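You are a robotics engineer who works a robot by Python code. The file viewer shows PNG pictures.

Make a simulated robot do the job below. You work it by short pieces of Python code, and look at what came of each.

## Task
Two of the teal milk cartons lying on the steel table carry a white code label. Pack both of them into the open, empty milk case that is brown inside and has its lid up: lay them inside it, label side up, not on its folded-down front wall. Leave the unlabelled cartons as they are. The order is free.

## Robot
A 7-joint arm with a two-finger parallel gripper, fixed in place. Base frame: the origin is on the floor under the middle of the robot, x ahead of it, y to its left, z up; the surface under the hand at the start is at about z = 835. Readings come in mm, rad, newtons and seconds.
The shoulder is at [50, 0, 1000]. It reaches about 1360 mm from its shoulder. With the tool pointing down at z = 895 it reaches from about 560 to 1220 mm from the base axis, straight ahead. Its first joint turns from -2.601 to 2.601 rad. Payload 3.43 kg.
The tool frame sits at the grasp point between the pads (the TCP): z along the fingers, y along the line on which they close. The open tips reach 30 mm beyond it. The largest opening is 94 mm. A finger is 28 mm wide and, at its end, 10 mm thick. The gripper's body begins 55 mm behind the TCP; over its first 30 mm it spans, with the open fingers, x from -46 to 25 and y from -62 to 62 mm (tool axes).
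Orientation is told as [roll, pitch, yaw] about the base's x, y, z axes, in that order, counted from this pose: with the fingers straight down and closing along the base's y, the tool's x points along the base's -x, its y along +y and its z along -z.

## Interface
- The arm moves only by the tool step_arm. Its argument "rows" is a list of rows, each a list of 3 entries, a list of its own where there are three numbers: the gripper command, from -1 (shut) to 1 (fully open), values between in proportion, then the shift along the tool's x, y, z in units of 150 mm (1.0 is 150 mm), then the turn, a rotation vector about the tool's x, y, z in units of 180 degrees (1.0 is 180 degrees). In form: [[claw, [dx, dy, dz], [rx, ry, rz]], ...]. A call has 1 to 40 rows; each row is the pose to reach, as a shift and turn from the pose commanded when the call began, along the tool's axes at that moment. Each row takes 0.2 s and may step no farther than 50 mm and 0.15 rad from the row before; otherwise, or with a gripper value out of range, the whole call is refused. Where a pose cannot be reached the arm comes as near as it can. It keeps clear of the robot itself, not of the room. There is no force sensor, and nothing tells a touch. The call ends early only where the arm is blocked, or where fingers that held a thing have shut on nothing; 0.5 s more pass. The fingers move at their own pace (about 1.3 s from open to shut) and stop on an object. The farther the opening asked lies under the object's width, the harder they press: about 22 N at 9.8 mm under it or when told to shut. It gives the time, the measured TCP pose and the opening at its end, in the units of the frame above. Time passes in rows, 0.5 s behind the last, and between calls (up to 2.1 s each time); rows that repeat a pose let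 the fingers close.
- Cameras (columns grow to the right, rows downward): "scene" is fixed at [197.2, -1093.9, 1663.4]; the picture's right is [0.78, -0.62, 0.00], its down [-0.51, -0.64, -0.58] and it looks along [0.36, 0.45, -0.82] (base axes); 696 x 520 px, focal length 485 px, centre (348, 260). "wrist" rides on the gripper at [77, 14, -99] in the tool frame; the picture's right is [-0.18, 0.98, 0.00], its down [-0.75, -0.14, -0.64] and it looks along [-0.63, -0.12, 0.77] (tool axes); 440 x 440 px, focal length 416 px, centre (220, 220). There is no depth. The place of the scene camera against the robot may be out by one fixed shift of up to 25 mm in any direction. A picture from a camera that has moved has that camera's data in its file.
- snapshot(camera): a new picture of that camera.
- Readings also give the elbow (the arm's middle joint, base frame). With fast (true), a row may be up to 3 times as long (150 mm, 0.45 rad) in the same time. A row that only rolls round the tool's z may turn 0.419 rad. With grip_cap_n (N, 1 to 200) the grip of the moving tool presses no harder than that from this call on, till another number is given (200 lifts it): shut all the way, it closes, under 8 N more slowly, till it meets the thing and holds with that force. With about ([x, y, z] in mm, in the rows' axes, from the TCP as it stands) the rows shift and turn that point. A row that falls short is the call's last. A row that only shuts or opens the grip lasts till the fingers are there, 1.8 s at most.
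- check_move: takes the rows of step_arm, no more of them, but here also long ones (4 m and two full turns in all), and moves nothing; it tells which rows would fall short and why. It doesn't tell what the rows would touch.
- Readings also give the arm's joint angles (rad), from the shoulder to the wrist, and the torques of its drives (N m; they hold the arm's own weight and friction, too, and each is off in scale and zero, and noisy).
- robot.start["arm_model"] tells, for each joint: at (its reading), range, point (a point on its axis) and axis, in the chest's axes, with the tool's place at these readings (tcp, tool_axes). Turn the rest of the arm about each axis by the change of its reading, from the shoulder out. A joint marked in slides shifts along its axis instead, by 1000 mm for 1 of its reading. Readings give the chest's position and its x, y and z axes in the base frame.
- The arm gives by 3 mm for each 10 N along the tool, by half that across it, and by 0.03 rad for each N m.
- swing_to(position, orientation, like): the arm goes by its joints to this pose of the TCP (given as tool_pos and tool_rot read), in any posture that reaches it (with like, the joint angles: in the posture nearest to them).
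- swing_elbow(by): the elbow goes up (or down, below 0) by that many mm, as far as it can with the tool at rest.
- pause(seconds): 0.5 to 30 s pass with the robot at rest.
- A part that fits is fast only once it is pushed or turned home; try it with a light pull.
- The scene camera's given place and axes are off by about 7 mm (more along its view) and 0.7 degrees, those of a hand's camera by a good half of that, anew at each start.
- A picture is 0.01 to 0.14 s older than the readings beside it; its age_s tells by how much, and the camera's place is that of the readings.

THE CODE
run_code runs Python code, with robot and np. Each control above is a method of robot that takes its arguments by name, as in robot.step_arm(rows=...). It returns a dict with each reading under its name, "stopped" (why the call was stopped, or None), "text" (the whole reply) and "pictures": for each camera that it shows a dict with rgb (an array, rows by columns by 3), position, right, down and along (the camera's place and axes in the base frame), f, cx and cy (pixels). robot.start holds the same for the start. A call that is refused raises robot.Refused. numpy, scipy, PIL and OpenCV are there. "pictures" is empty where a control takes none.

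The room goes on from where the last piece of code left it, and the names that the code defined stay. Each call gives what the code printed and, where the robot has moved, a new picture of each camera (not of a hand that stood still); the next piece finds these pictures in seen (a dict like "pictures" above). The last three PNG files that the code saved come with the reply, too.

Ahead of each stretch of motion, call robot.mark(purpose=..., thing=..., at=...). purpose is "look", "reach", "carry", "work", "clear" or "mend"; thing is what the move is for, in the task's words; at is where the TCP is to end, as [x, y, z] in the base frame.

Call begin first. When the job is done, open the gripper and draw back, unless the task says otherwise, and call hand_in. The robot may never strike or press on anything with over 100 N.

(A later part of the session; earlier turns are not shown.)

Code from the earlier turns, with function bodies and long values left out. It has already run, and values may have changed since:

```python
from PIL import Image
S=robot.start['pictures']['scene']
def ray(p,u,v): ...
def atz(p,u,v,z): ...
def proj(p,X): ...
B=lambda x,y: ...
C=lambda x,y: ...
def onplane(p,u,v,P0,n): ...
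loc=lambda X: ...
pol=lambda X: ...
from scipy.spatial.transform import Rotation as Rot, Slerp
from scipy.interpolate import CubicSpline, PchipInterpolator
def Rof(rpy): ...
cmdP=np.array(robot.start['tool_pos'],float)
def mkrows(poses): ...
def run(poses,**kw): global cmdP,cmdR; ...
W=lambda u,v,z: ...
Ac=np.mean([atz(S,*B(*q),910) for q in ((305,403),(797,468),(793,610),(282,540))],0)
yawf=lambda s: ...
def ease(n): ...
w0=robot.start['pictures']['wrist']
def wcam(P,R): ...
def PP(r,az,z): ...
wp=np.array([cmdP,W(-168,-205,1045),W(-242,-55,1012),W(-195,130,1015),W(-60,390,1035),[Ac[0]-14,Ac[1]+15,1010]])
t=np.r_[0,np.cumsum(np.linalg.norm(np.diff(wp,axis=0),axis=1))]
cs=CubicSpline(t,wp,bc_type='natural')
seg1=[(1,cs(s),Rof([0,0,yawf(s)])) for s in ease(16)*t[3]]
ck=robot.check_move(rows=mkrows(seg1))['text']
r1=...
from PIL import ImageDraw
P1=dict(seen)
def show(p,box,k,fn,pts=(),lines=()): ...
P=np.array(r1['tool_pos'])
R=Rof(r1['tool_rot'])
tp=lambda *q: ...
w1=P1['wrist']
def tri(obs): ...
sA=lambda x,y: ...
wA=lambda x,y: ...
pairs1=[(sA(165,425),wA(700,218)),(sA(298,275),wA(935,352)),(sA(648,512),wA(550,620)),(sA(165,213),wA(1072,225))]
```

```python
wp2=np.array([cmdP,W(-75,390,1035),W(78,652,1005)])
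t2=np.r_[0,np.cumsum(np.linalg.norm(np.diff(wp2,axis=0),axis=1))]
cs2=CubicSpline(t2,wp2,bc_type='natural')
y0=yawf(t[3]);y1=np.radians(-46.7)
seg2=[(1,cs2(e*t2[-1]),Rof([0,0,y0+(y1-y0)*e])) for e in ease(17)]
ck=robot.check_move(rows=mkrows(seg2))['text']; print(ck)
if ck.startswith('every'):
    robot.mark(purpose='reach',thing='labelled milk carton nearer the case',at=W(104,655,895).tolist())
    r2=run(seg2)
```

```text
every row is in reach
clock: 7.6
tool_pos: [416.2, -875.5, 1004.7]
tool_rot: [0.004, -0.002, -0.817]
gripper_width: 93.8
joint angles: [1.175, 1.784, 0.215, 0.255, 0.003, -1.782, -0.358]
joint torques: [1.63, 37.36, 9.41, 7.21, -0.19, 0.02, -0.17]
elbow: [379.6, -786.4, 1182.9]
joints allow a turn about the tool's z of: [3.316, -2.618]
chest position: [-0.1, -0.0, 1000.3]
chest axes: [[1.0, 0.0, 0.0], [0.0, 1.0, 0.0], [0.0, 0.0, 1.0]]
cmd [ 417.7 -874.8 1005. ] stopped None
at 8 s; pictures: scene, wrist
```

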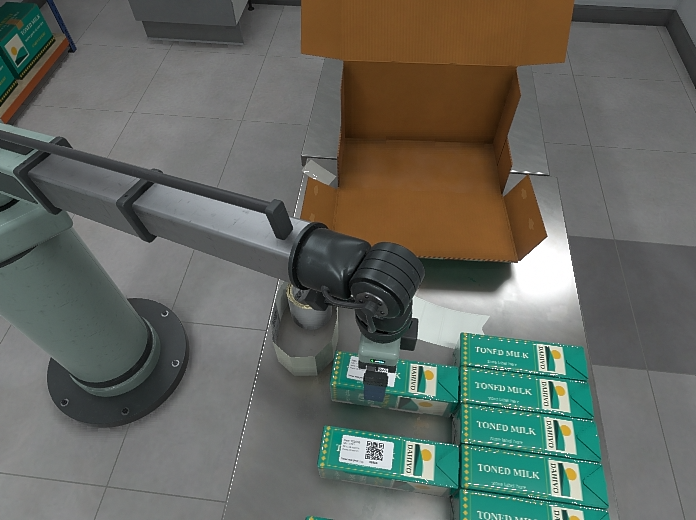

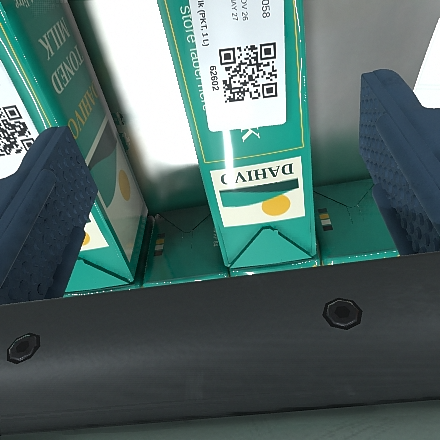

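```python
P2=dict(seen); w2=P2['wrist']
P=np.array(r2['tool_pos']);R=Rof(r2['tool_rot'])
show(P2['scene'],(100,150,440,420),4,'a.png',[tp(14,-57,30),tp(-14,-57,30),tp(77,14,-99),tp(0,0,-200)])
show(w2,(0,0,440,310),4,'b.png',[tp(14,-47,30),tp(-14,-47,30),tp(14,47,30),tp(-14,47,30)])
show(S,(310,335,480,505),9,'c.png')
```

```text
at 8 s; pictures: a.png, b.png, c.png
```

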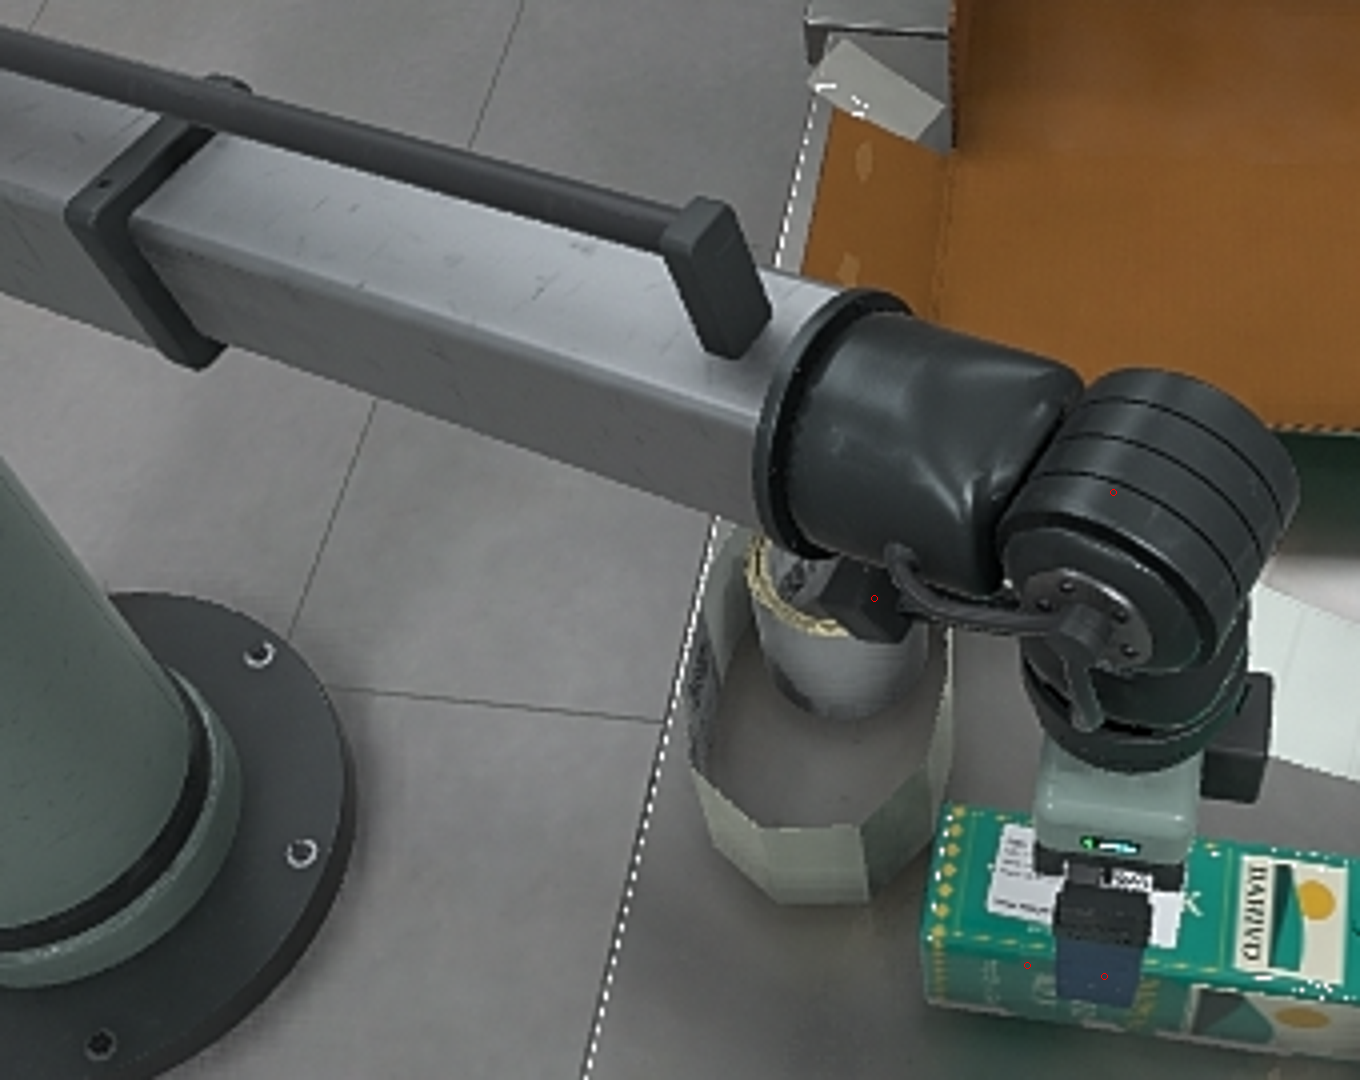

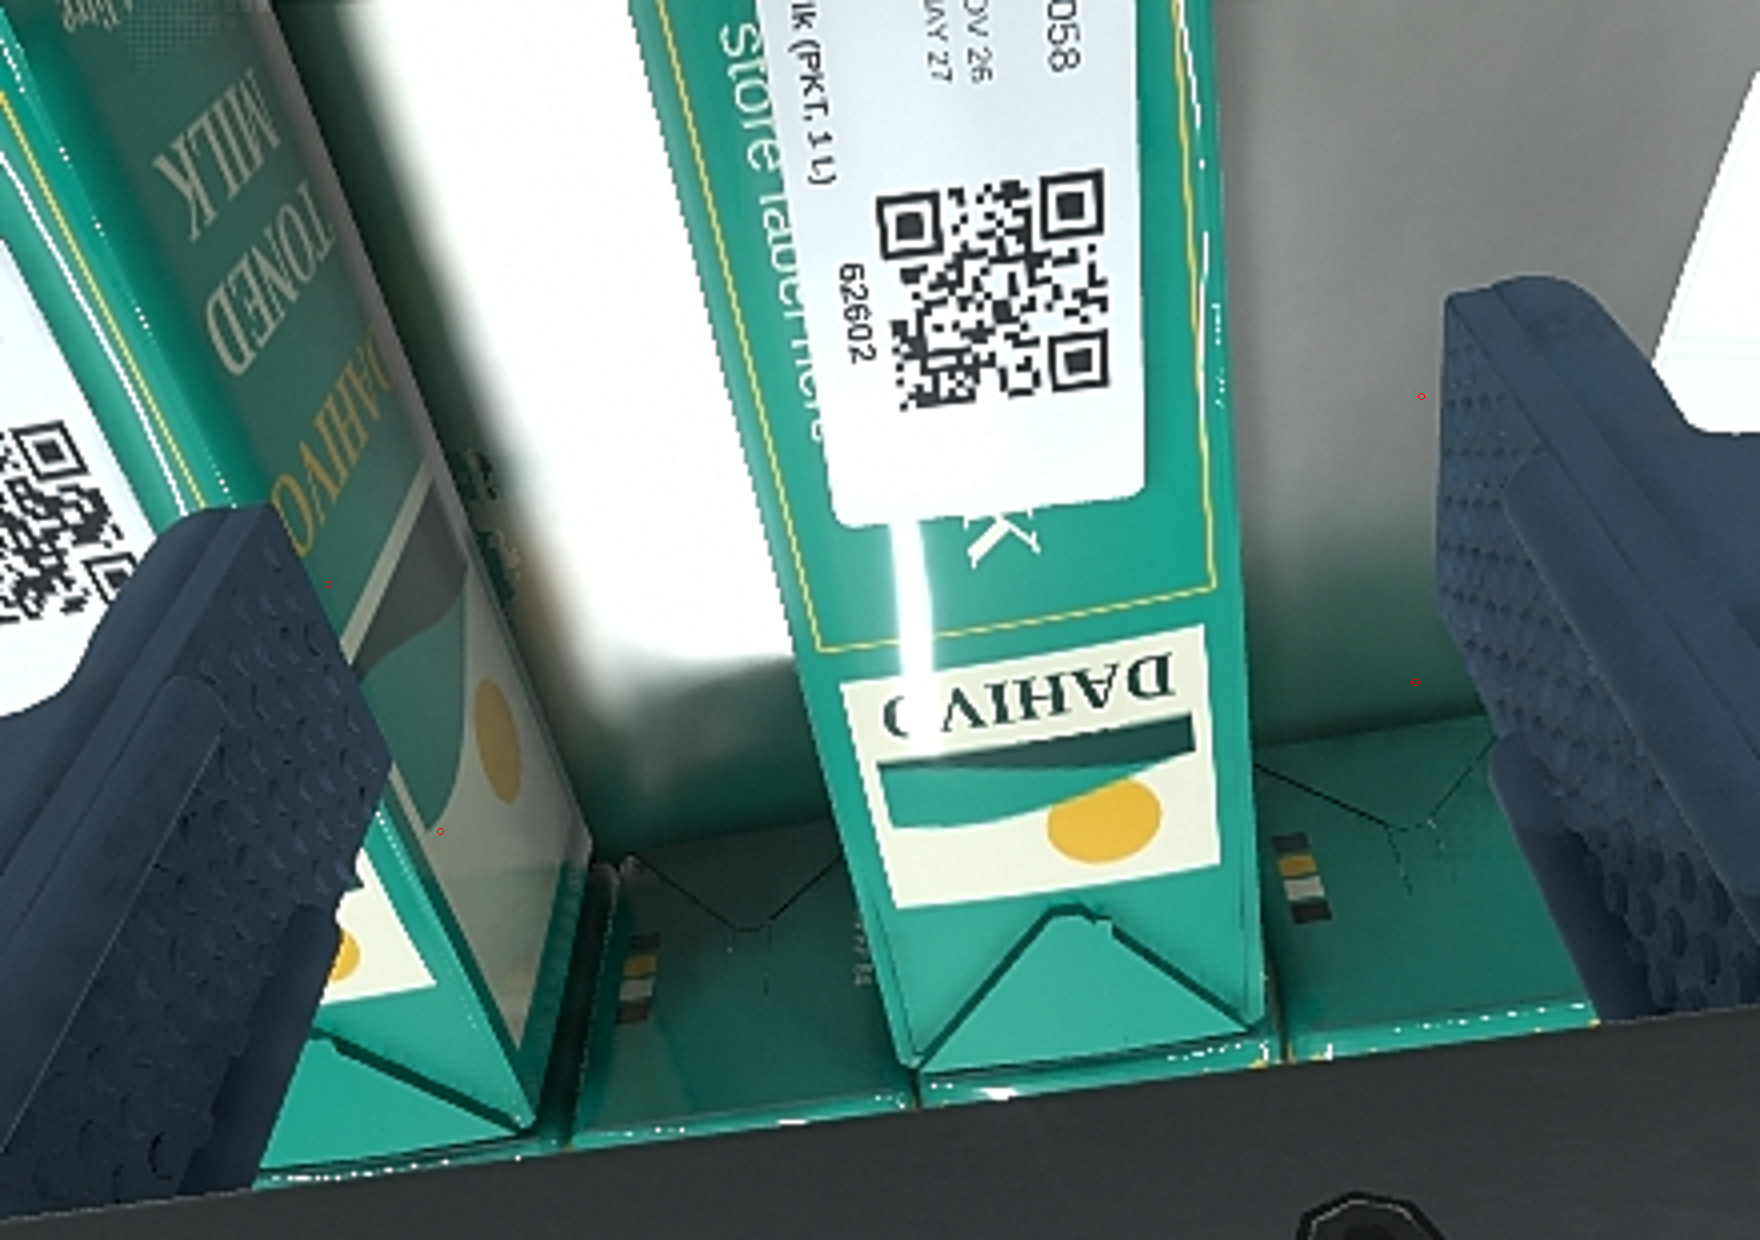

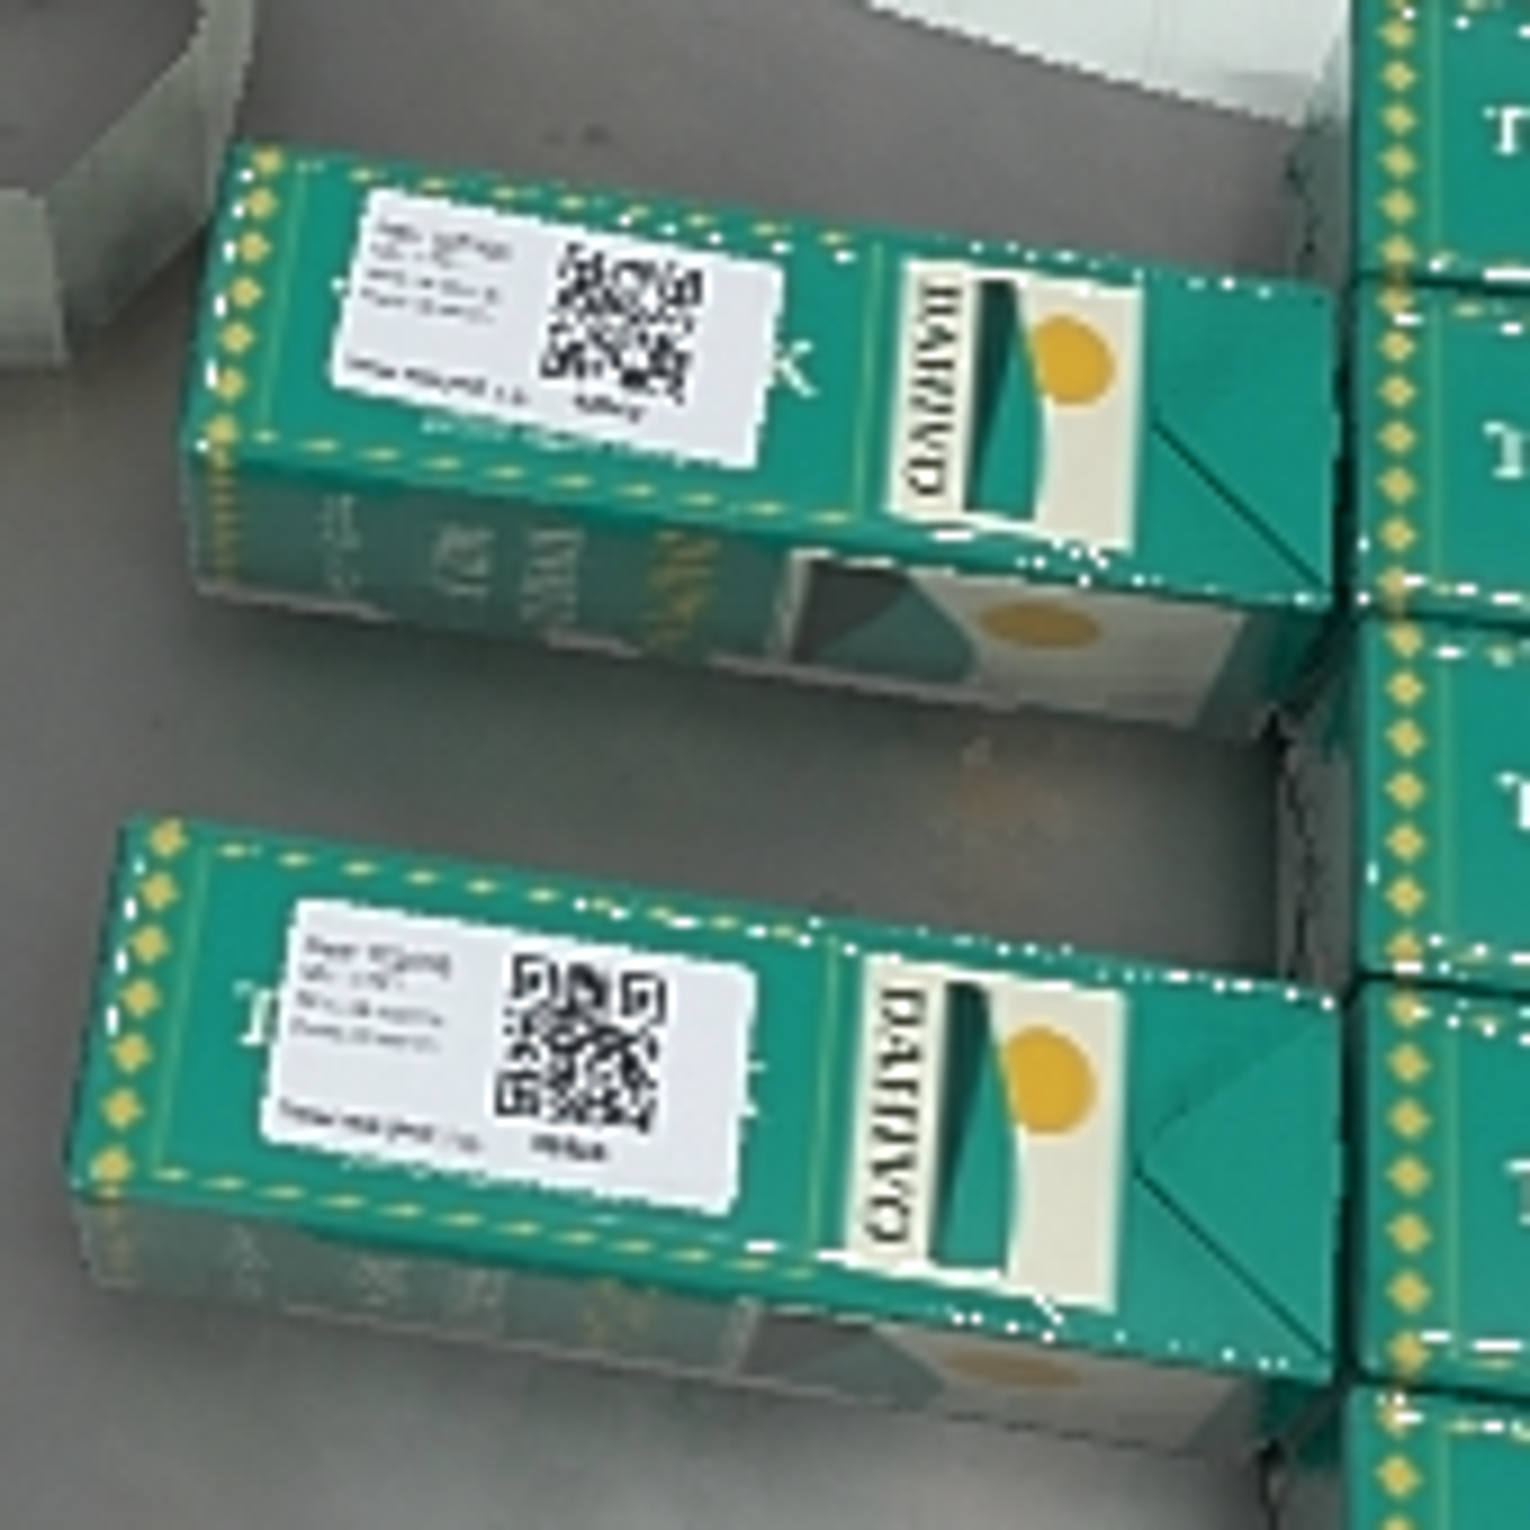

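```python
from scipy.optimize import least_squares
sC=lambda x,y:(310+x/9,335+y/9); wB=lambda x,y:(x/4,y/4)
pairsTop=[(sC(905,260),wB(1203,625)),(sC(1145,290),wB(1220,863)),(sC(1132,550),wB(896,909)),(sC(885,512),wB(840,684)),
 (sC(1072,361),wB(1104,820)),(sC(785,265),wB(1145,492)),(sC(755,470),wB(836,529)),(sC(562,243),wB(1103,168)),(sC(707,263),wB(1109,386)),(sC(541,376),wB(876,197))]
pairsTop+= [(sC(1127,992),wB(436,986)),(sC(513,953),wB(66,421))]
def pose(r): return np.array(r['tool_pos']),Rof(r['tool_rot'])
def adjS(p,x):
    M=Rot.from_rotvec(x[3:6]).as_matrix(); q=dict(p); q['position']=p['position']+x[:3]
    for k in('right','down','along'): q[k]=M@p[k]
    return q
def adjW(p,x):
    Cm=np.c_[p['right'],p['down'],p['along']]; q=dict(p); q['position']=p['position']+Cm@x[6:9]
    C2=Cm@Rot.from_rotvec(x[9:12]).as_matrix()
    q['right'],q['down'],q['along']=C2.T
    return q
def j6ax(r):
    a=-r['joint angles'][0]; return np.array([np.sin(a),-np.cos(a),0])
def res(x,useF=1,verbose=False):
    s=adjS(S,x);a=adjW(w1,x);b=adjW(w2,x);zt=x[12];zc=x[13];e=[]
    e+=list(x[:3]/15)+list(x[3:6]/0.010)+list(x[6:9]/np.array([3,3,6]))+list(x[9:12]/0.006)+[(zt-835)/3]
    for ps,pw in pairs1: e+=list((atz(s,*ps,zt)-atz(a,*pw,zt))[:2]/1.5)
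    for ps,pw in pairsTop: e+=list((atz(s,*ps,zc)-atz(b,*pw,zc))[:2]/0.8)
    for r,obs,fl in ((r1,[(130+730/6,846/6),(130+810/6,831/6)],(130+611/6,158/6)),(r2,[(100+1058/4,150+997/4),(100+1133/4,150+1007/4)],(100+1088/4,150+620/4))):
        P,R=pose(r)
        for sx,o in zip((14,-14),obs): e+=list((proj(s,P+R@[sx,-57,30])-o)/1.2)
        e+=list((proj(s,P+R@[0,0,-200]+j6ax(r)*x[14])-fl)/1.2)
    P,R=pose(r2)
    for q,o in (((14,-47,30),(275,505)),((-14,-47,30),(390,765)),((14,47,30),(1447,295)),((-14,47,30),(1440,600))):
        e+=list(useF*(proj(b,P+R@np.array(q))-wB(*o))/4)
    return np.array(e)
for uf in (0,1):
    x0=np.zeros(15);x0[12:]=835,910,45
    f=least_squares(res,x0,args=(uf,),x_scale=[1]*3+[.001]*3+[1]*3+[.001]*3+[1]*3);x=f.x
    print(uf,f.cost,x[:3],np.degrees(x[3:6]),x[6:9],np.degrees(x[9:12]),x[12:]);print(f.fun)
    s=adjS(S,x)
    A=[atz(s,*sC(*q),x[13]-2) for q in ((228,142),(1340,288),(1335,610),(180,455))]
    print(np.mean(A,0),A,np.linalg.norm(A[1]-A[0]),np.linalg.norm(A[3]-A[0]))
    print([atz(s,*q,x[12]+3) for q in (C(300,552),C(893,573),C(930,780),C(275,752))],[atz(adjW(w1,x),*wA(*q),x[12]) for q in [(1277,735),(335,628)]])
```

```text
0 16.343830911187585 [  2.3  15.2 -17. ] [ 0.3 -0.1  0.2] [1.2 3.  5.7] [-0.7 -0.   0.1] [834.6 912.6  39.6]
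[ 0.2  1.  -1.1  0.5 -0.2  0.3  0.4  1.   0.9 -2.  -0.   0.4 -0.1  1.
  1.1 -0.1 -0.4  0.   0.4 -0.3 -1.4 -1.6 -1.1 -0.2 -1.4  0.4 -0.8  0.1
  0.6 -0.2 -0.  -0.3  0.9  0.1  0.5 -0.9  0.7  1.6  1.3 -0.6 -0.6  0.6
 -1.   1.   1.   0.2  0.1  0.4  0.1  0.6 -0.1 -0.4 -0.2  0.5  0.  -0.4
 -0.2  0.   0.   0.   0.  -0.   0.  -0.   0. ]
[ 443.2 -889.5  910.6] [array([ 395.4, -795.9,  910.6]), array([ 533.9, -942.1,  910.6]), array([ 490.8, -982.6,  910.6]), array([ 352.6, -837.7,  910.6])] 201.39809241589572 59.82564113520266
[array([ 785.4, -325.1,  837.6]), array([1060.4, -569.1,  837.6]), array([ 944.7, -699.8,  837.6]), array([ 667.8, -451.4,  837.6])] [array([ 785.3, -321. ,  834.6]), array([ 668.1, -449.6,  834.6])]
1 18.784417556353116 [  0.7  15.1 -17.6] [ 0.2 -0.3  0.2] [1.3 3.8 6.7] [-0.7  0.   0.1] [834.6 912.9  40.1]
[ 0.   1.  -1.2  0.4 -0.5  0.3  0.4  1.3  1.1 -2.   0.   0.3 -0.1  0.9
  1.  -0.1 -0.3  0.   0.4 -0.3 -1.4 -1.5 -0.9  0.1 -1.4  0.4 -0.9  0.
  0.7 -0.   0.  -0.3  1.   0.   0.6 -1.   0.9  1.6  1.5 -0.8 -0.4  0.4
 -1.2  0.6  1.  -0.  -0.   0.2 -0.   0.7 -0.2 -0.8 -0.4  0.  -0.1 -0.6
 -0.3  0.6  0.   1.1  0.3 -0.8  0.2 -0.9  0.5]
[ 443.8 -890.4  910.9] [array([ 395.9, -796.8,  910.9]), array([ 534.6, -942.7,  910.9]), array([ 491.4, -983.3,  910.9]), array([ 353.2, -838.6,  910.9])] 201.36101966688187 59.821882303566674
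[array([ 786.6, -325.3,  837.6]), array([1063. , -568.7,  837.6]), array([ 946.9, -699.8,  837.6]), array([ 668.8, -451.9,  837.6])] [array([ 786.1, -321.5,  834.6]), array([ 669.1, -450.1,  834.6])]
at 8 s; pictures: none, as the robot has not moved
```

```python
xc=x.copy(); Sc=adjS(S,xc)
cbl=atz(Sc,*C(300,552),838); cbr=atz(Sc,*C(893,573),838)
U=(cbr-cbl)/np.linalg.norm(cbr-cbl); V=np.array([U[1],-U[0],0]); yawC=np.arctan2(U[1],U[0]); print(np.degrees(yawC),cbl,cbr,'shoulder',loc(np.array([50,0,1000.])))
for n,uv in dict(tl=C(295,243),tr=C(985,265),lfl=C(125,213),lfr=C(1180,247)).items():
    X=onplane(Sc,*uv,cbl,V); print(n,loc(X),pol(X))
for n,uv in dict(r1=C(970,660),r2=C(950,545),r3=C(912,660),rt=C(1003,380)).items():
    X=onplane(Sc,*uv,cbr,U); print(n,loc(X))
for z in (1020,1030,1040,1048):
    X=atz(Sc,*C(284,355),z); print('lt',loc(X),pol(X),'rt',loc(atz(Sc,*C(1003,380),z)))
for n,uv in dict(cfl=C(275,752),cfr=C(930,780)).items(): print(n,loc(atz(Sc,*uv,838)))
for z in (838,860,880): print(z,loc(atz(Sc,*C(243,1008),z)),loc(atz(Sc,*C(992,1047),z)))
# boom
S2=adjS(P2['scene'],xc); P,R=pose(r2); Wc=P+R@[0,0,-200]; Sh=np.array([50,0,1000.]); bx=(Wc-Sh)/np.linalg.norm(Wc-Sh); by=j6ax(r2); bz=np.cross(by,bx)
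print(bz)
sB=lambda x,y:(100+x/4,150+y/4)
def sq(uv,sy,sz):
    f=least_squares(lambda q:proj(S2,Wc-bx*q[0]+by*q[1]*sy+bz*q[1]*sz)-uv,[200,35]); return f.x
print('tube bottom',sq(sB(500,440),1,-1),'near top',sq(sB(500,325),1,1),'far top',sq(sB(500,197),-1,1))
print('collar',sq(sB(200,370),1,-1),sq(sB(85,212),1,1),sq(sB(225,75),-1,1))
L=[]
for d,r_ in ((100,46),(90,40),(50,38)):
    c=[Wc-bx*d+r_*(by*np.cos(a)+bz*np.sin(a)) for a in np.linspace(0,2*np.pi,33)]
    L+=list(zip(c[:-1],c[1:]))
show(S2,(100,150,440,420),4,'a.png',[],L)
show(Sc,(315,45,385,205),9,'b.png')
show(Sc,(470,45,540,205),9,'c.png')
```

```text
-41.37323225698693 [ 786.3 -325.7  838. ] [1062.5 -569.   838. ] shoulder [-767.8  242.3 1000. ]
tl [  -1.9   -0.  1048.7] [ 803.4  -23.8 1048.7]
tr [ 365.6    0.  1048.2] [1159.1  -29.3 1048.2]
lfl [ -92.4   -0.  1063.1] [ 717.5  -21.6 1063.1]
lfr [ 463.2   -0.  1062. ] [1254.6  -30.2 1062. ]
r1 [368.  167.3 922.5]
r2 [368.   80.8 927.7]
r3 [368.   82.4 842.8]
rt [ 368.    76.6 1031.8]
lt [  -4.6   58.3 1020. ] [ 785.1  -27.8 1020. ] rt [ 374.    59.7 1020. ]
lt [  -3.6   72.6 1030. ] [ 782.8  -28.9 1030. ] rt [ 368.9   74.  1030. ]
lt [  -2.6   86.9 1040. ] [ 780.8  -29.9 1040. ] rt [ 363.9   88.3 1040. ]
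lt [  -1.9   98.4 1048. ] [ 779.4  -30.7 1048. ] rt [ 359.8   99.8 1048. ]
cfl [ -4.8 172.8 838. ]
cfr [367.6 175.  838. ]
838 [ -9.8 356.2 838. ] [374.4 360.9 838. ]
860 [ -8.  372.5 860. ] [365.7 377.  860. ]
880 [ -6.4 387.3 880. ] [357.9 391.7 880. ]
[-0.1  0.2  1. ]
tube bottom [229.9  30.7] near top [209.6  22.9] far top [247.9  24.1]
collar [373.9  39.7] [366.1  43.7] [383.9  35.3]
at 8 s; pictures: a.png, b.png, c.png
```

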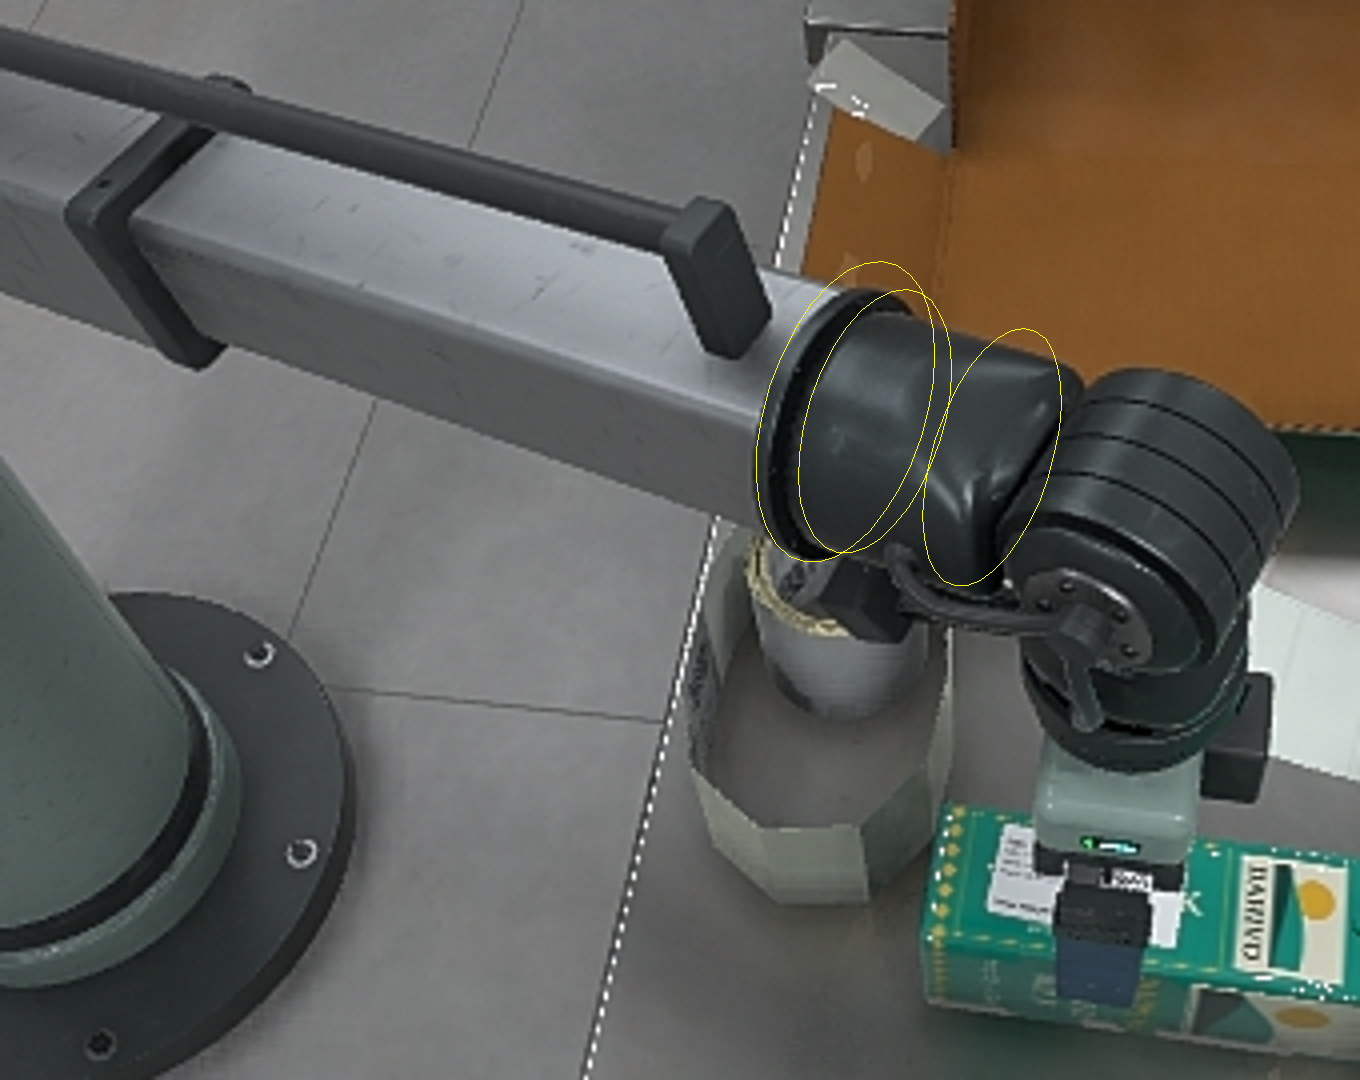

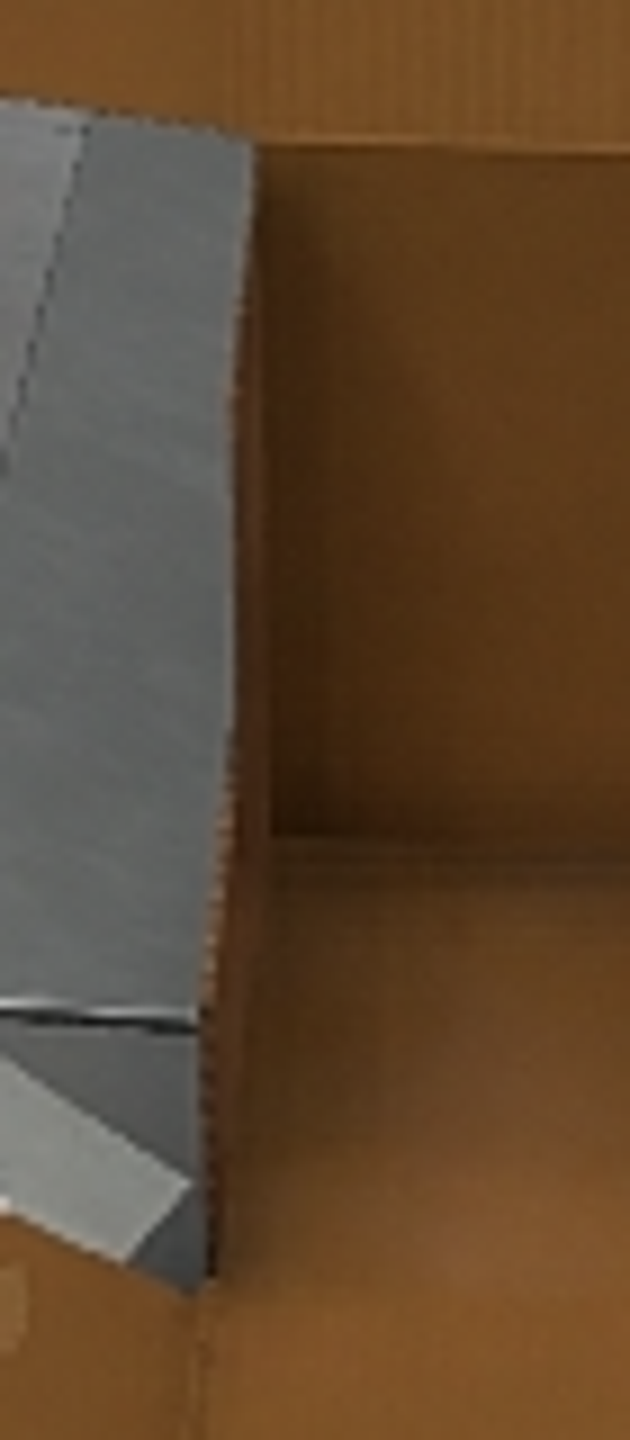

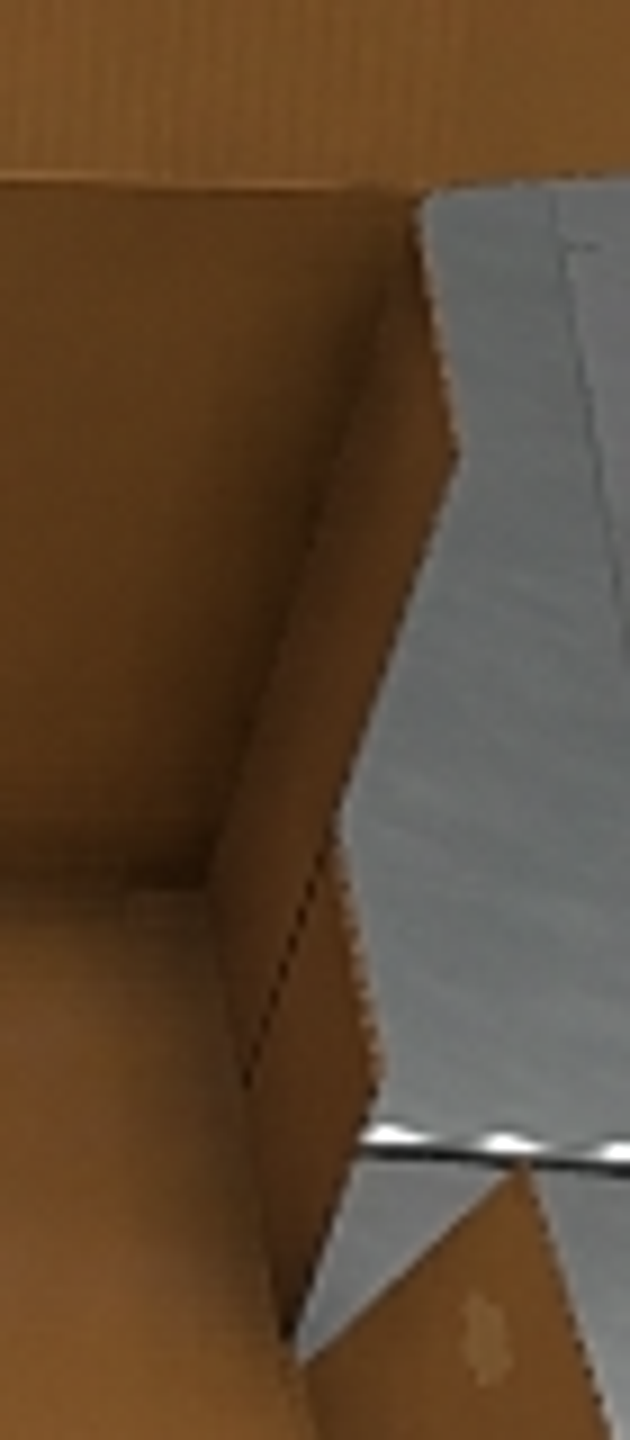

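```python
w2c=adjW(w2,xc)
Ac=np.array([443.7,-890.2,913]); ya=np.radians(-46.4); ax=np.array([np.cos(ya),np.sin(ya),0]); ay=np.array([-ax[1],ax[0],0])
for q in [(628,0),(795,657),(897,1055),(1215,0),(1250,700),(1268,1030)]:
    X=atz(w2c,*wB(*q),911)-Ac; print(q,X@ax,X@ay)
Bq=[atz(Sc,*sC(*q),911) for q in ((122,812),(1340,990),(1335,1380),(62,1190))]; Bc=np.mean(Bq,0); print(Bq,Bc,loc(Bc),loc(Ac))
d=Bq[1]-Bq[0]+Bq[2]-Bq[3]; print(np.degrees(np.arctan2(d[1],d[0])))
def toolpt(o1,o2):
    def f(q):
        e=[]
        for r,o in((r1,(130+o1[0]/6,o1[1]/6)),(r2,sB(*o2))):
            P,R=pose(r); e+=list(proj(Sc,P+R@q)-o)
        return e
    g=least_squares(f,[0,-50,-80.]); return g.x,g.fun
print('led',toolpt((706,524),(1110,846)))
print('green lower corner',toolpt((637,566),(1034,842)),toolpt((786,545),(1192,866)))
print('black corner',toolpt((648,624),(1036,868)),toolpt((795,600),(1182,890)))
print('finger top',toolpt((694,684),(1057,936)),toolpt((783,668),(1145,950)))
# roll and loop
for q in [(308,289),(309,330)]: print([loc(atz(Sc,*q,z)) for z in (835,880,910)])
print(loc(atz(Sc,*sC(200,255),835)),loc(atz(Sc,*sC(65,362),835)),[loc(a) for a in A])
```

```text
(628, 0) -62.634619311291566 -28.29508053953195
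(795, 657) 18.872079227498794 -29.535532111113977
(897, 1055) 97.82250064422361 -30.601777668473538
(1215, 0) -50.81893739985303 31.194567424578537
(1250, 700) 38.01064782652975 30.23349980589164
(1268, 1030) 104.06165511893421 29.759389704429527
[array([ 308.3, -881.9,  911. ]), array([  446.4, -1027.8,   911. ]), array([  403.5, -1068.3,   911. ]), array([ 265.4, -923.5,  911. ])] [ 355.9 -975.4  911. ] [106.4 772.  911. ] [116.  650.1 913. ]
-46.4669377559103
led (array([  0.7, -50.9, -89.1]), array([ 0.2, -0. , -0.1, -0. ]))
green lower corner (array([ 24.2, -47.2, -76. ]), array([ 0., -0., -0., -0.])) (array([-24.4, -47.4, -74.7]), array([ 1.1, -0.2, -0.7, -0.1]))
black corner (array([ 23.8, -46.3, -53.9]), array([ 0.5, -0.1, -0.3, -0.1])) (array([-23.3, -47. , -54. ]), array([ 0.6, -0.1, -0.4, -0.1]))
finger top (array([ 14.3, -63. , -41.2]), array([ 0.3, -0. , -0.2, -0. ])) (array([-14.2, -63.8, -42.1]), array([ 0.3, -0. , -0.2, -0. ]))
[array([-48.3, 447.1, 835. ]), array([-42.5, 475.2, 880. ]), array([-38.6, 494. , 910. ])]
[array([-37.4, 536.8, 835. ]), array([-32.2, 560. , 880. ]), array([-28.7, 575.4, 910. ])]
[ 10.5 600.7 835. ] [-14.2 624.4 835. ] [array([ 18.4, 611.5, 910.9]), array([218.9, 629.4, 910.9]), array([213.3, 688.4, 910.9]), array([ 14. , 671.2, 910.9])]
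at 8 s; pictures: none, as the robot has not moved
```

```python
OFF=np.array([1.1,0.9,0.3])  # my command minus measured
gA=np.array([443.7,-890.2,899.])
P0=cmdP.copy(); Rg=Rof([0,0,np.radians(-46.6)])
def sm(x): x=np.clip(x,0,1); return 3*x**2-2*x**3
poses=[]
for e in ease(6):
    h=min(1,e*1.7); h=1-(1-h)**2
    P=P0+(gA+OFF-P0)*np.array([h,h,e]); poses.append((1-0.25*e,P,Rg))
poses.append((-1,poses[-1][1],Rg))
robot.mark(purpose='reach',thing='labelled milk carton nearer the case',at=gA.tolist())
r3=run(poses)
```

```text
clock: 10.3
tool_pos: [444.3, -889.4, 900.4]
tool_rot: [0.002, -0.002, -0.817]
gripper_width: 65.1
joint angles: [1.155, 1.672, 0.22, 0.258, 0.002, -1.672, -0.339]
joint torques: [2.83, 38.45, 5.69, 0.84, -0.96, -0.06, -0.19]
elbow: [404.3, -800.3, 1086.7]
joints allow a turn about the tool's z of: [3.316, -2.618]
chest position: [0.0, -0.0, 1000.3]
chest axes: [[1.0, 0.0, -0.0001], [0.0, 1.0, 0.0], [0.0001, 0.0, 1.0]]
cmd [ 444.8 -889.3  899.3] stopped None
at 10 s; pictures: scene, wrist
```

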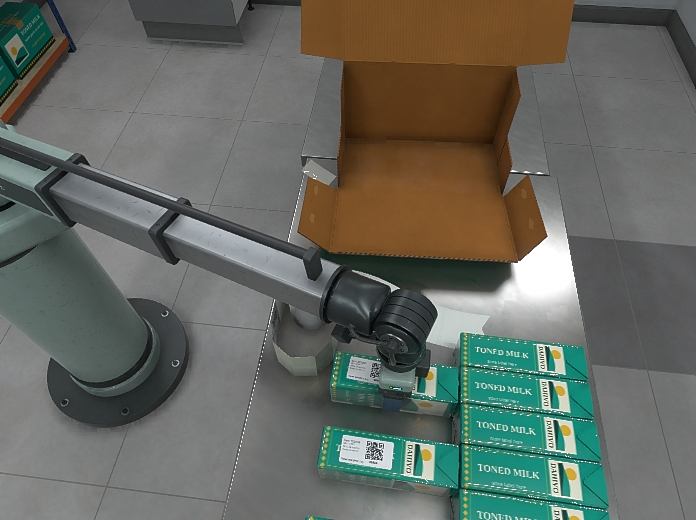

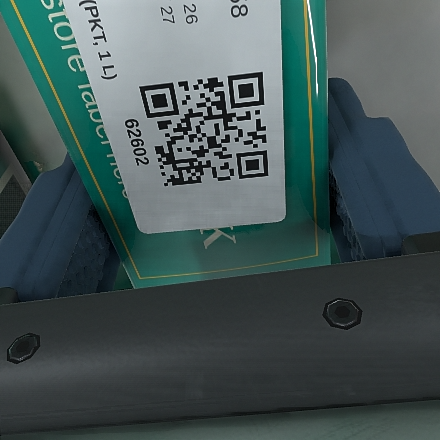

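```python
P3=dict(seen); w3=P3['wrist']; w3c=adjW(w3,xc)
for a,b in [((1103,168),(260.5,72.5)),((1109,386),(268,177)),((876,197),(138.5,86)),((1216,587),(316,256)),((820,651),(138.5,279.5))]:
    print(tri([(w2c,wB(*a)),(w3c,b)]))
sn=robot.snapshot(camera='wrist'); print(sn['text'])
show(sn['pictures']['wrist'],(0,0,440,310),4,'a.png')
show(P3['scene'],(310,300,480,440),8,'b.png')
```

```text
(array([ 428.7, -849.5,  921.2]), [array([-0.1, -0. ]), array([0.2, 0. ])])
(array([ 445.2, -869. ,  918. ]), [array([0.3, 0. ]), array([-0.7, -0.1])])
(array([ 411.3, -866. ,  916.3]), [array([0. , 0.1]), array([-0.1, -0.2])])
(array([ 473.7, -883.9,  915.9]), [array([-0.4,  0.1]), array([ 0.7, -0.1])])
(array([ 436.2, -918.8,  916.1]), [array([0.2, 0.1]), array([-0.3, -0.2])])
taken
at 10 s; pictures: a.png, b.png
```

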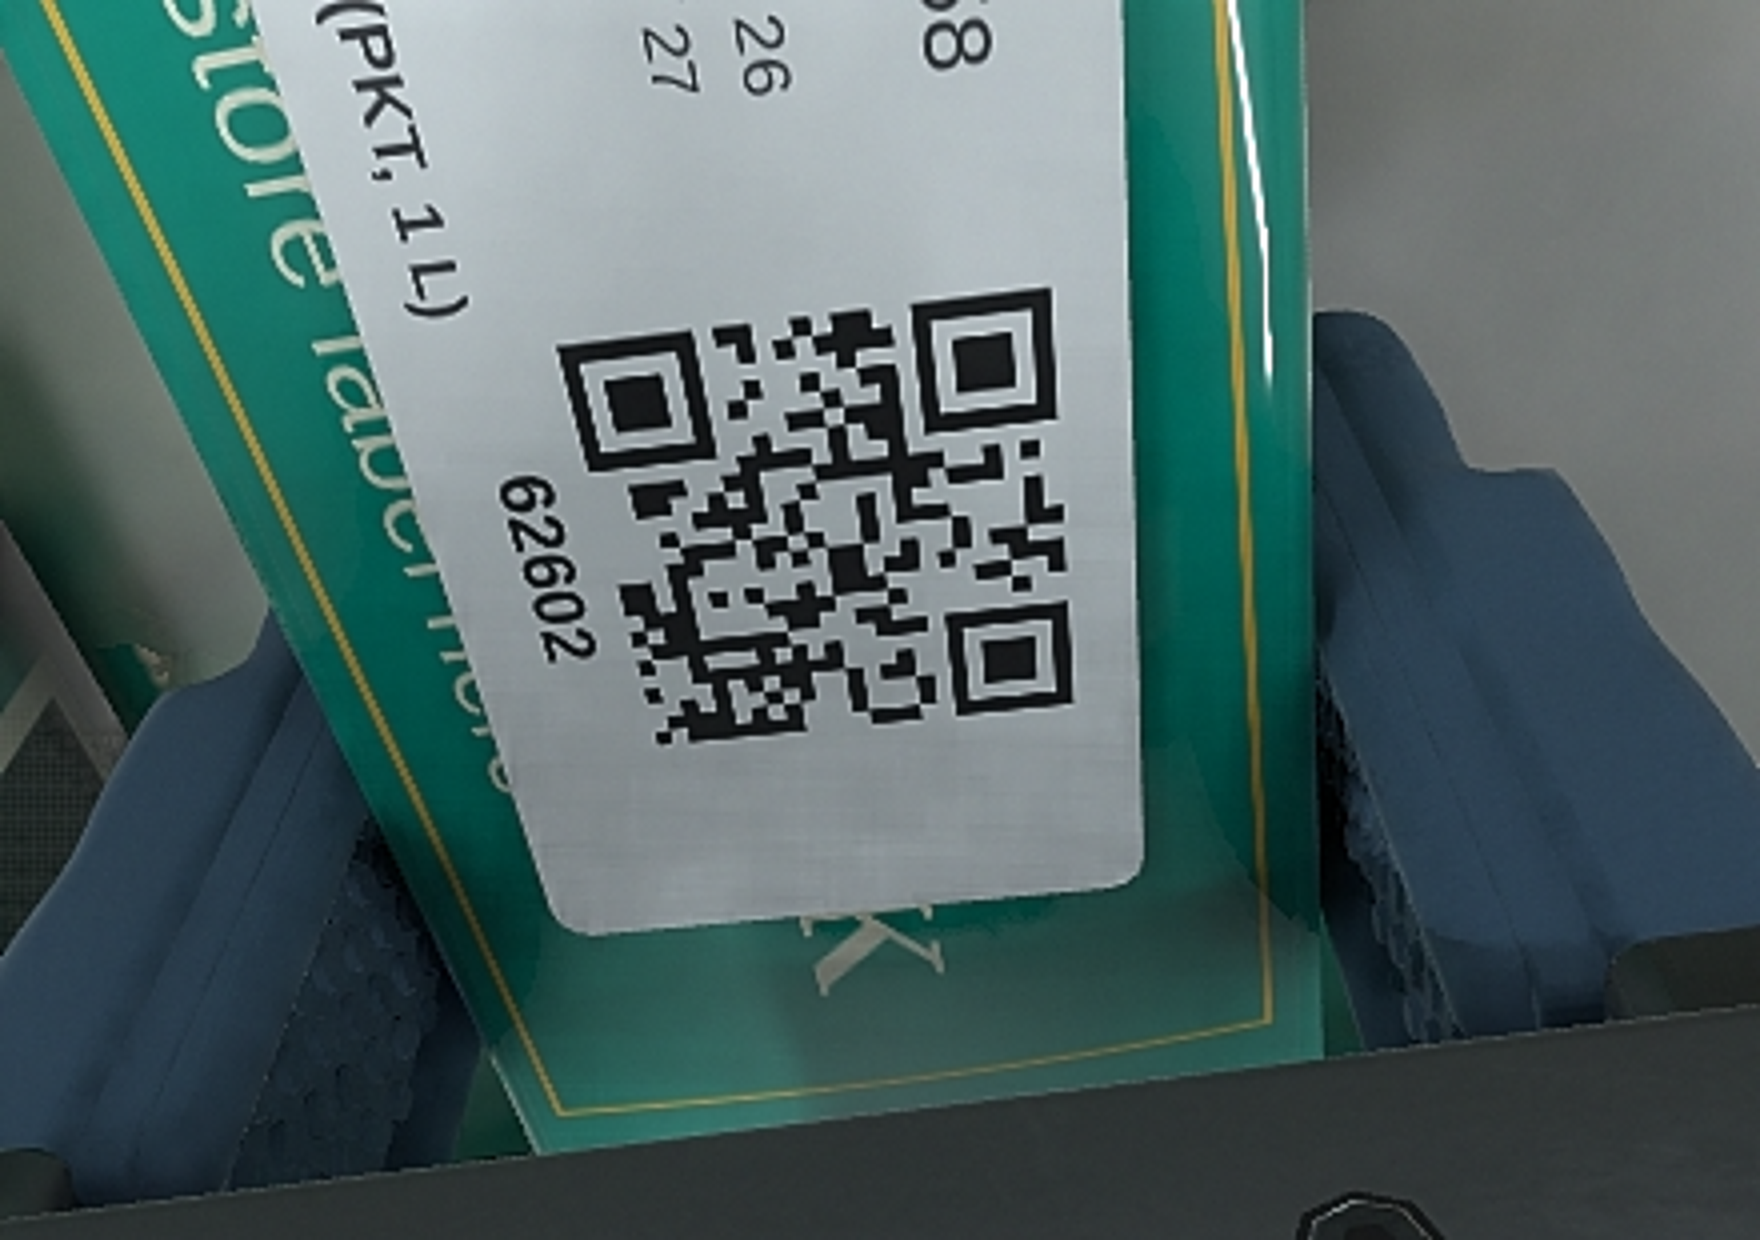

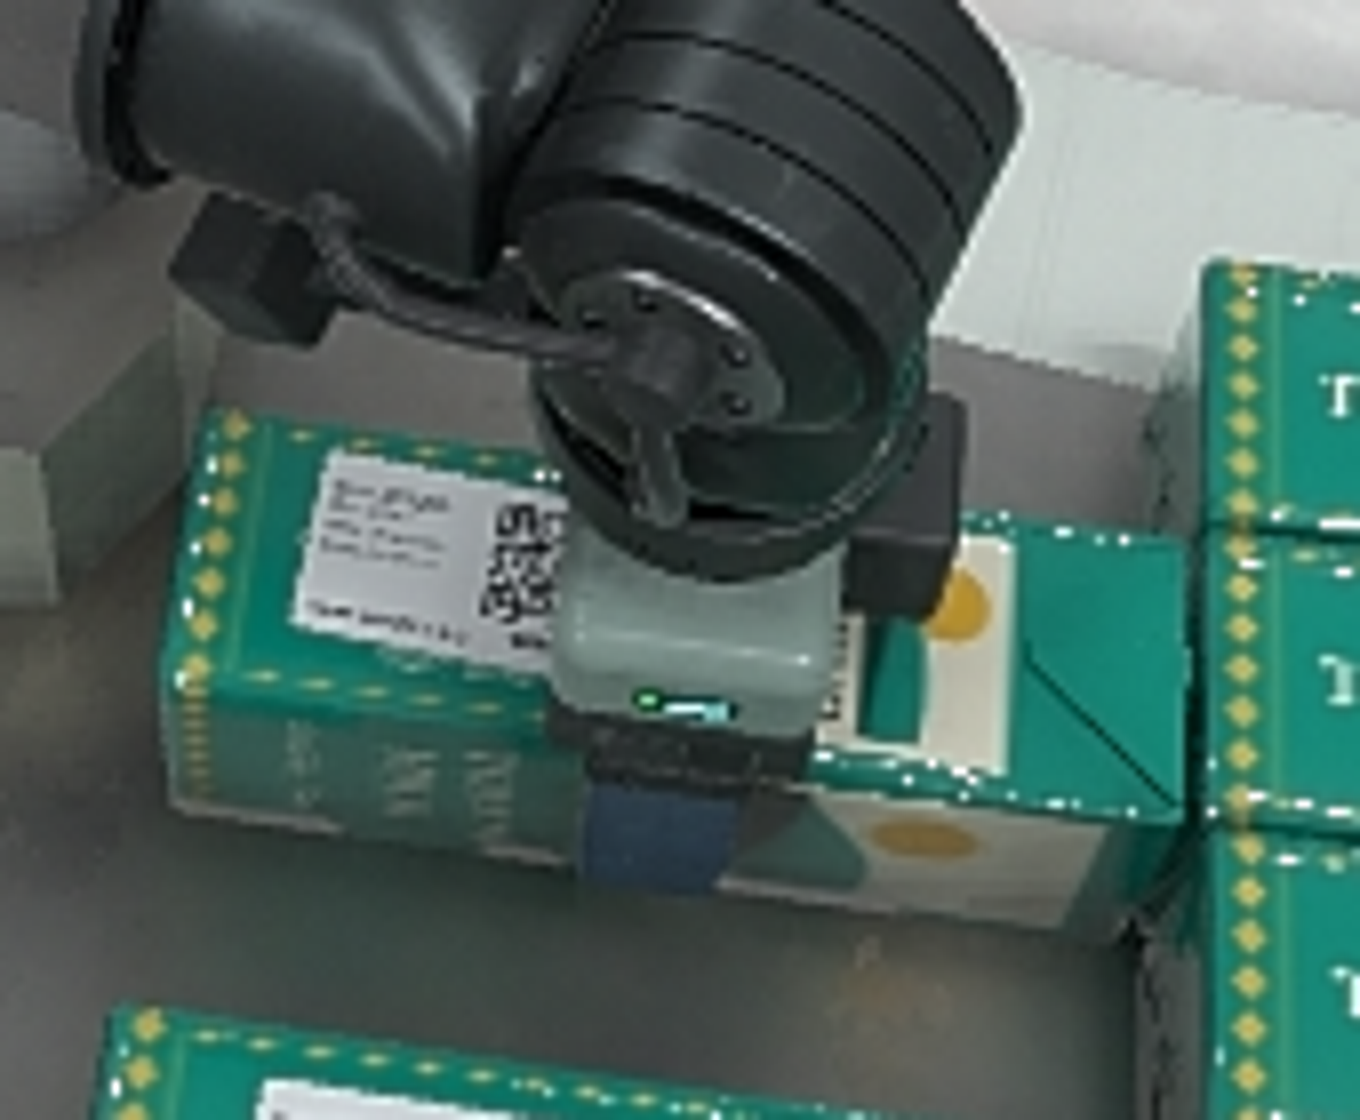

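```python
print(sn.keys(), r3['pictures'].keys())
if 'wrist' in r3['pictures']:
    Image.fromarray(np.hstack([r3['pictures']['wrist']['rgb'],sn['pictures']['wrist']['rgb']])).resize((1760,880),Image.BICUBIC).save('a.png')
P,R=pose(r2)
def intool(p,r,uv,xv=14):
    P,R=pose(r); X=onplane(adjW(p,xc),*uv,P+R[:,0]*xv,R[:,0]); return R.T@(X-P)
print(intool(w2,r2,wB(1700,432)),intool(w3,r3,wB(1470,468)),intool(w2,r2,wB(60,695)),intool(w3,r3,wB(245,660)))
```

```text
dict_keys(['stopped', 'text', 'taken', 'pictures']) dict_keys([])
[14.  56.9  3. ] [14.  42.3  2.2] [ 14.  -57.1   4.8] [ 14.  -42.    3.8]
at 10 s; pictures: none, as the robot has not moved
```

```python
for q in [(1447,295),(1505,480),(1760,930),(275,505),(222,725),(0,1150)]: print('open',q,intool(w2,r2,wB(*q)))
for q in [(1318,650),(1460,1030),(355,790),(232,1185)]: print('now',q,intool(w3,r3,wB(*q)))
P,R=pose(r3)
for q in [(0,45),(268,600),(535,1150),(1303,0),(1313,400),(1323,1055)]: print('edge',q,R.T@(atz(w3c,*wB(*q),913.5)-P))
show(w0,(0,100,130,310),8,'a.png');show(w0,(330,50,440,270),8,'b.png')
```

```text
open (1447, 295) [14.  48.  30.1]
open (1505, 480) [14.  44.2  1.1]
open (1760, 930) [ 14.   43.4 -41.4]
open (275, 505) [ 14.  -48.   30.4]
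open (222, 725) [ 14. -42.  -3.]
open (0, 1150) [ 14.  -42.2 -40.4]
now (1318, 650) [ 14.   29.1 -15.4]
now (1460, 1030) [ 14.   29.2 -45.5]
now (355, 790) [ 14.  -29.2 -14.4]
now (232, 1185) [ 14.  -27.6 -45.4]
edge (0, 45) [ 56.8 -29.2 -13.3]
edge (268, 600) [ 27.1 -29.5 -13.2]
edge (535, 1150) [-22.  -29.7 -13.1]
edge (1303, 0) [ 47.6  29.4 -13.1]
edge (1313, 400) [ 28.2  29.5 -13.1]
edge (1323, 1055) [-22.7  29.4 -13. ]
at 10 s; pictures: a.png, b.png
```

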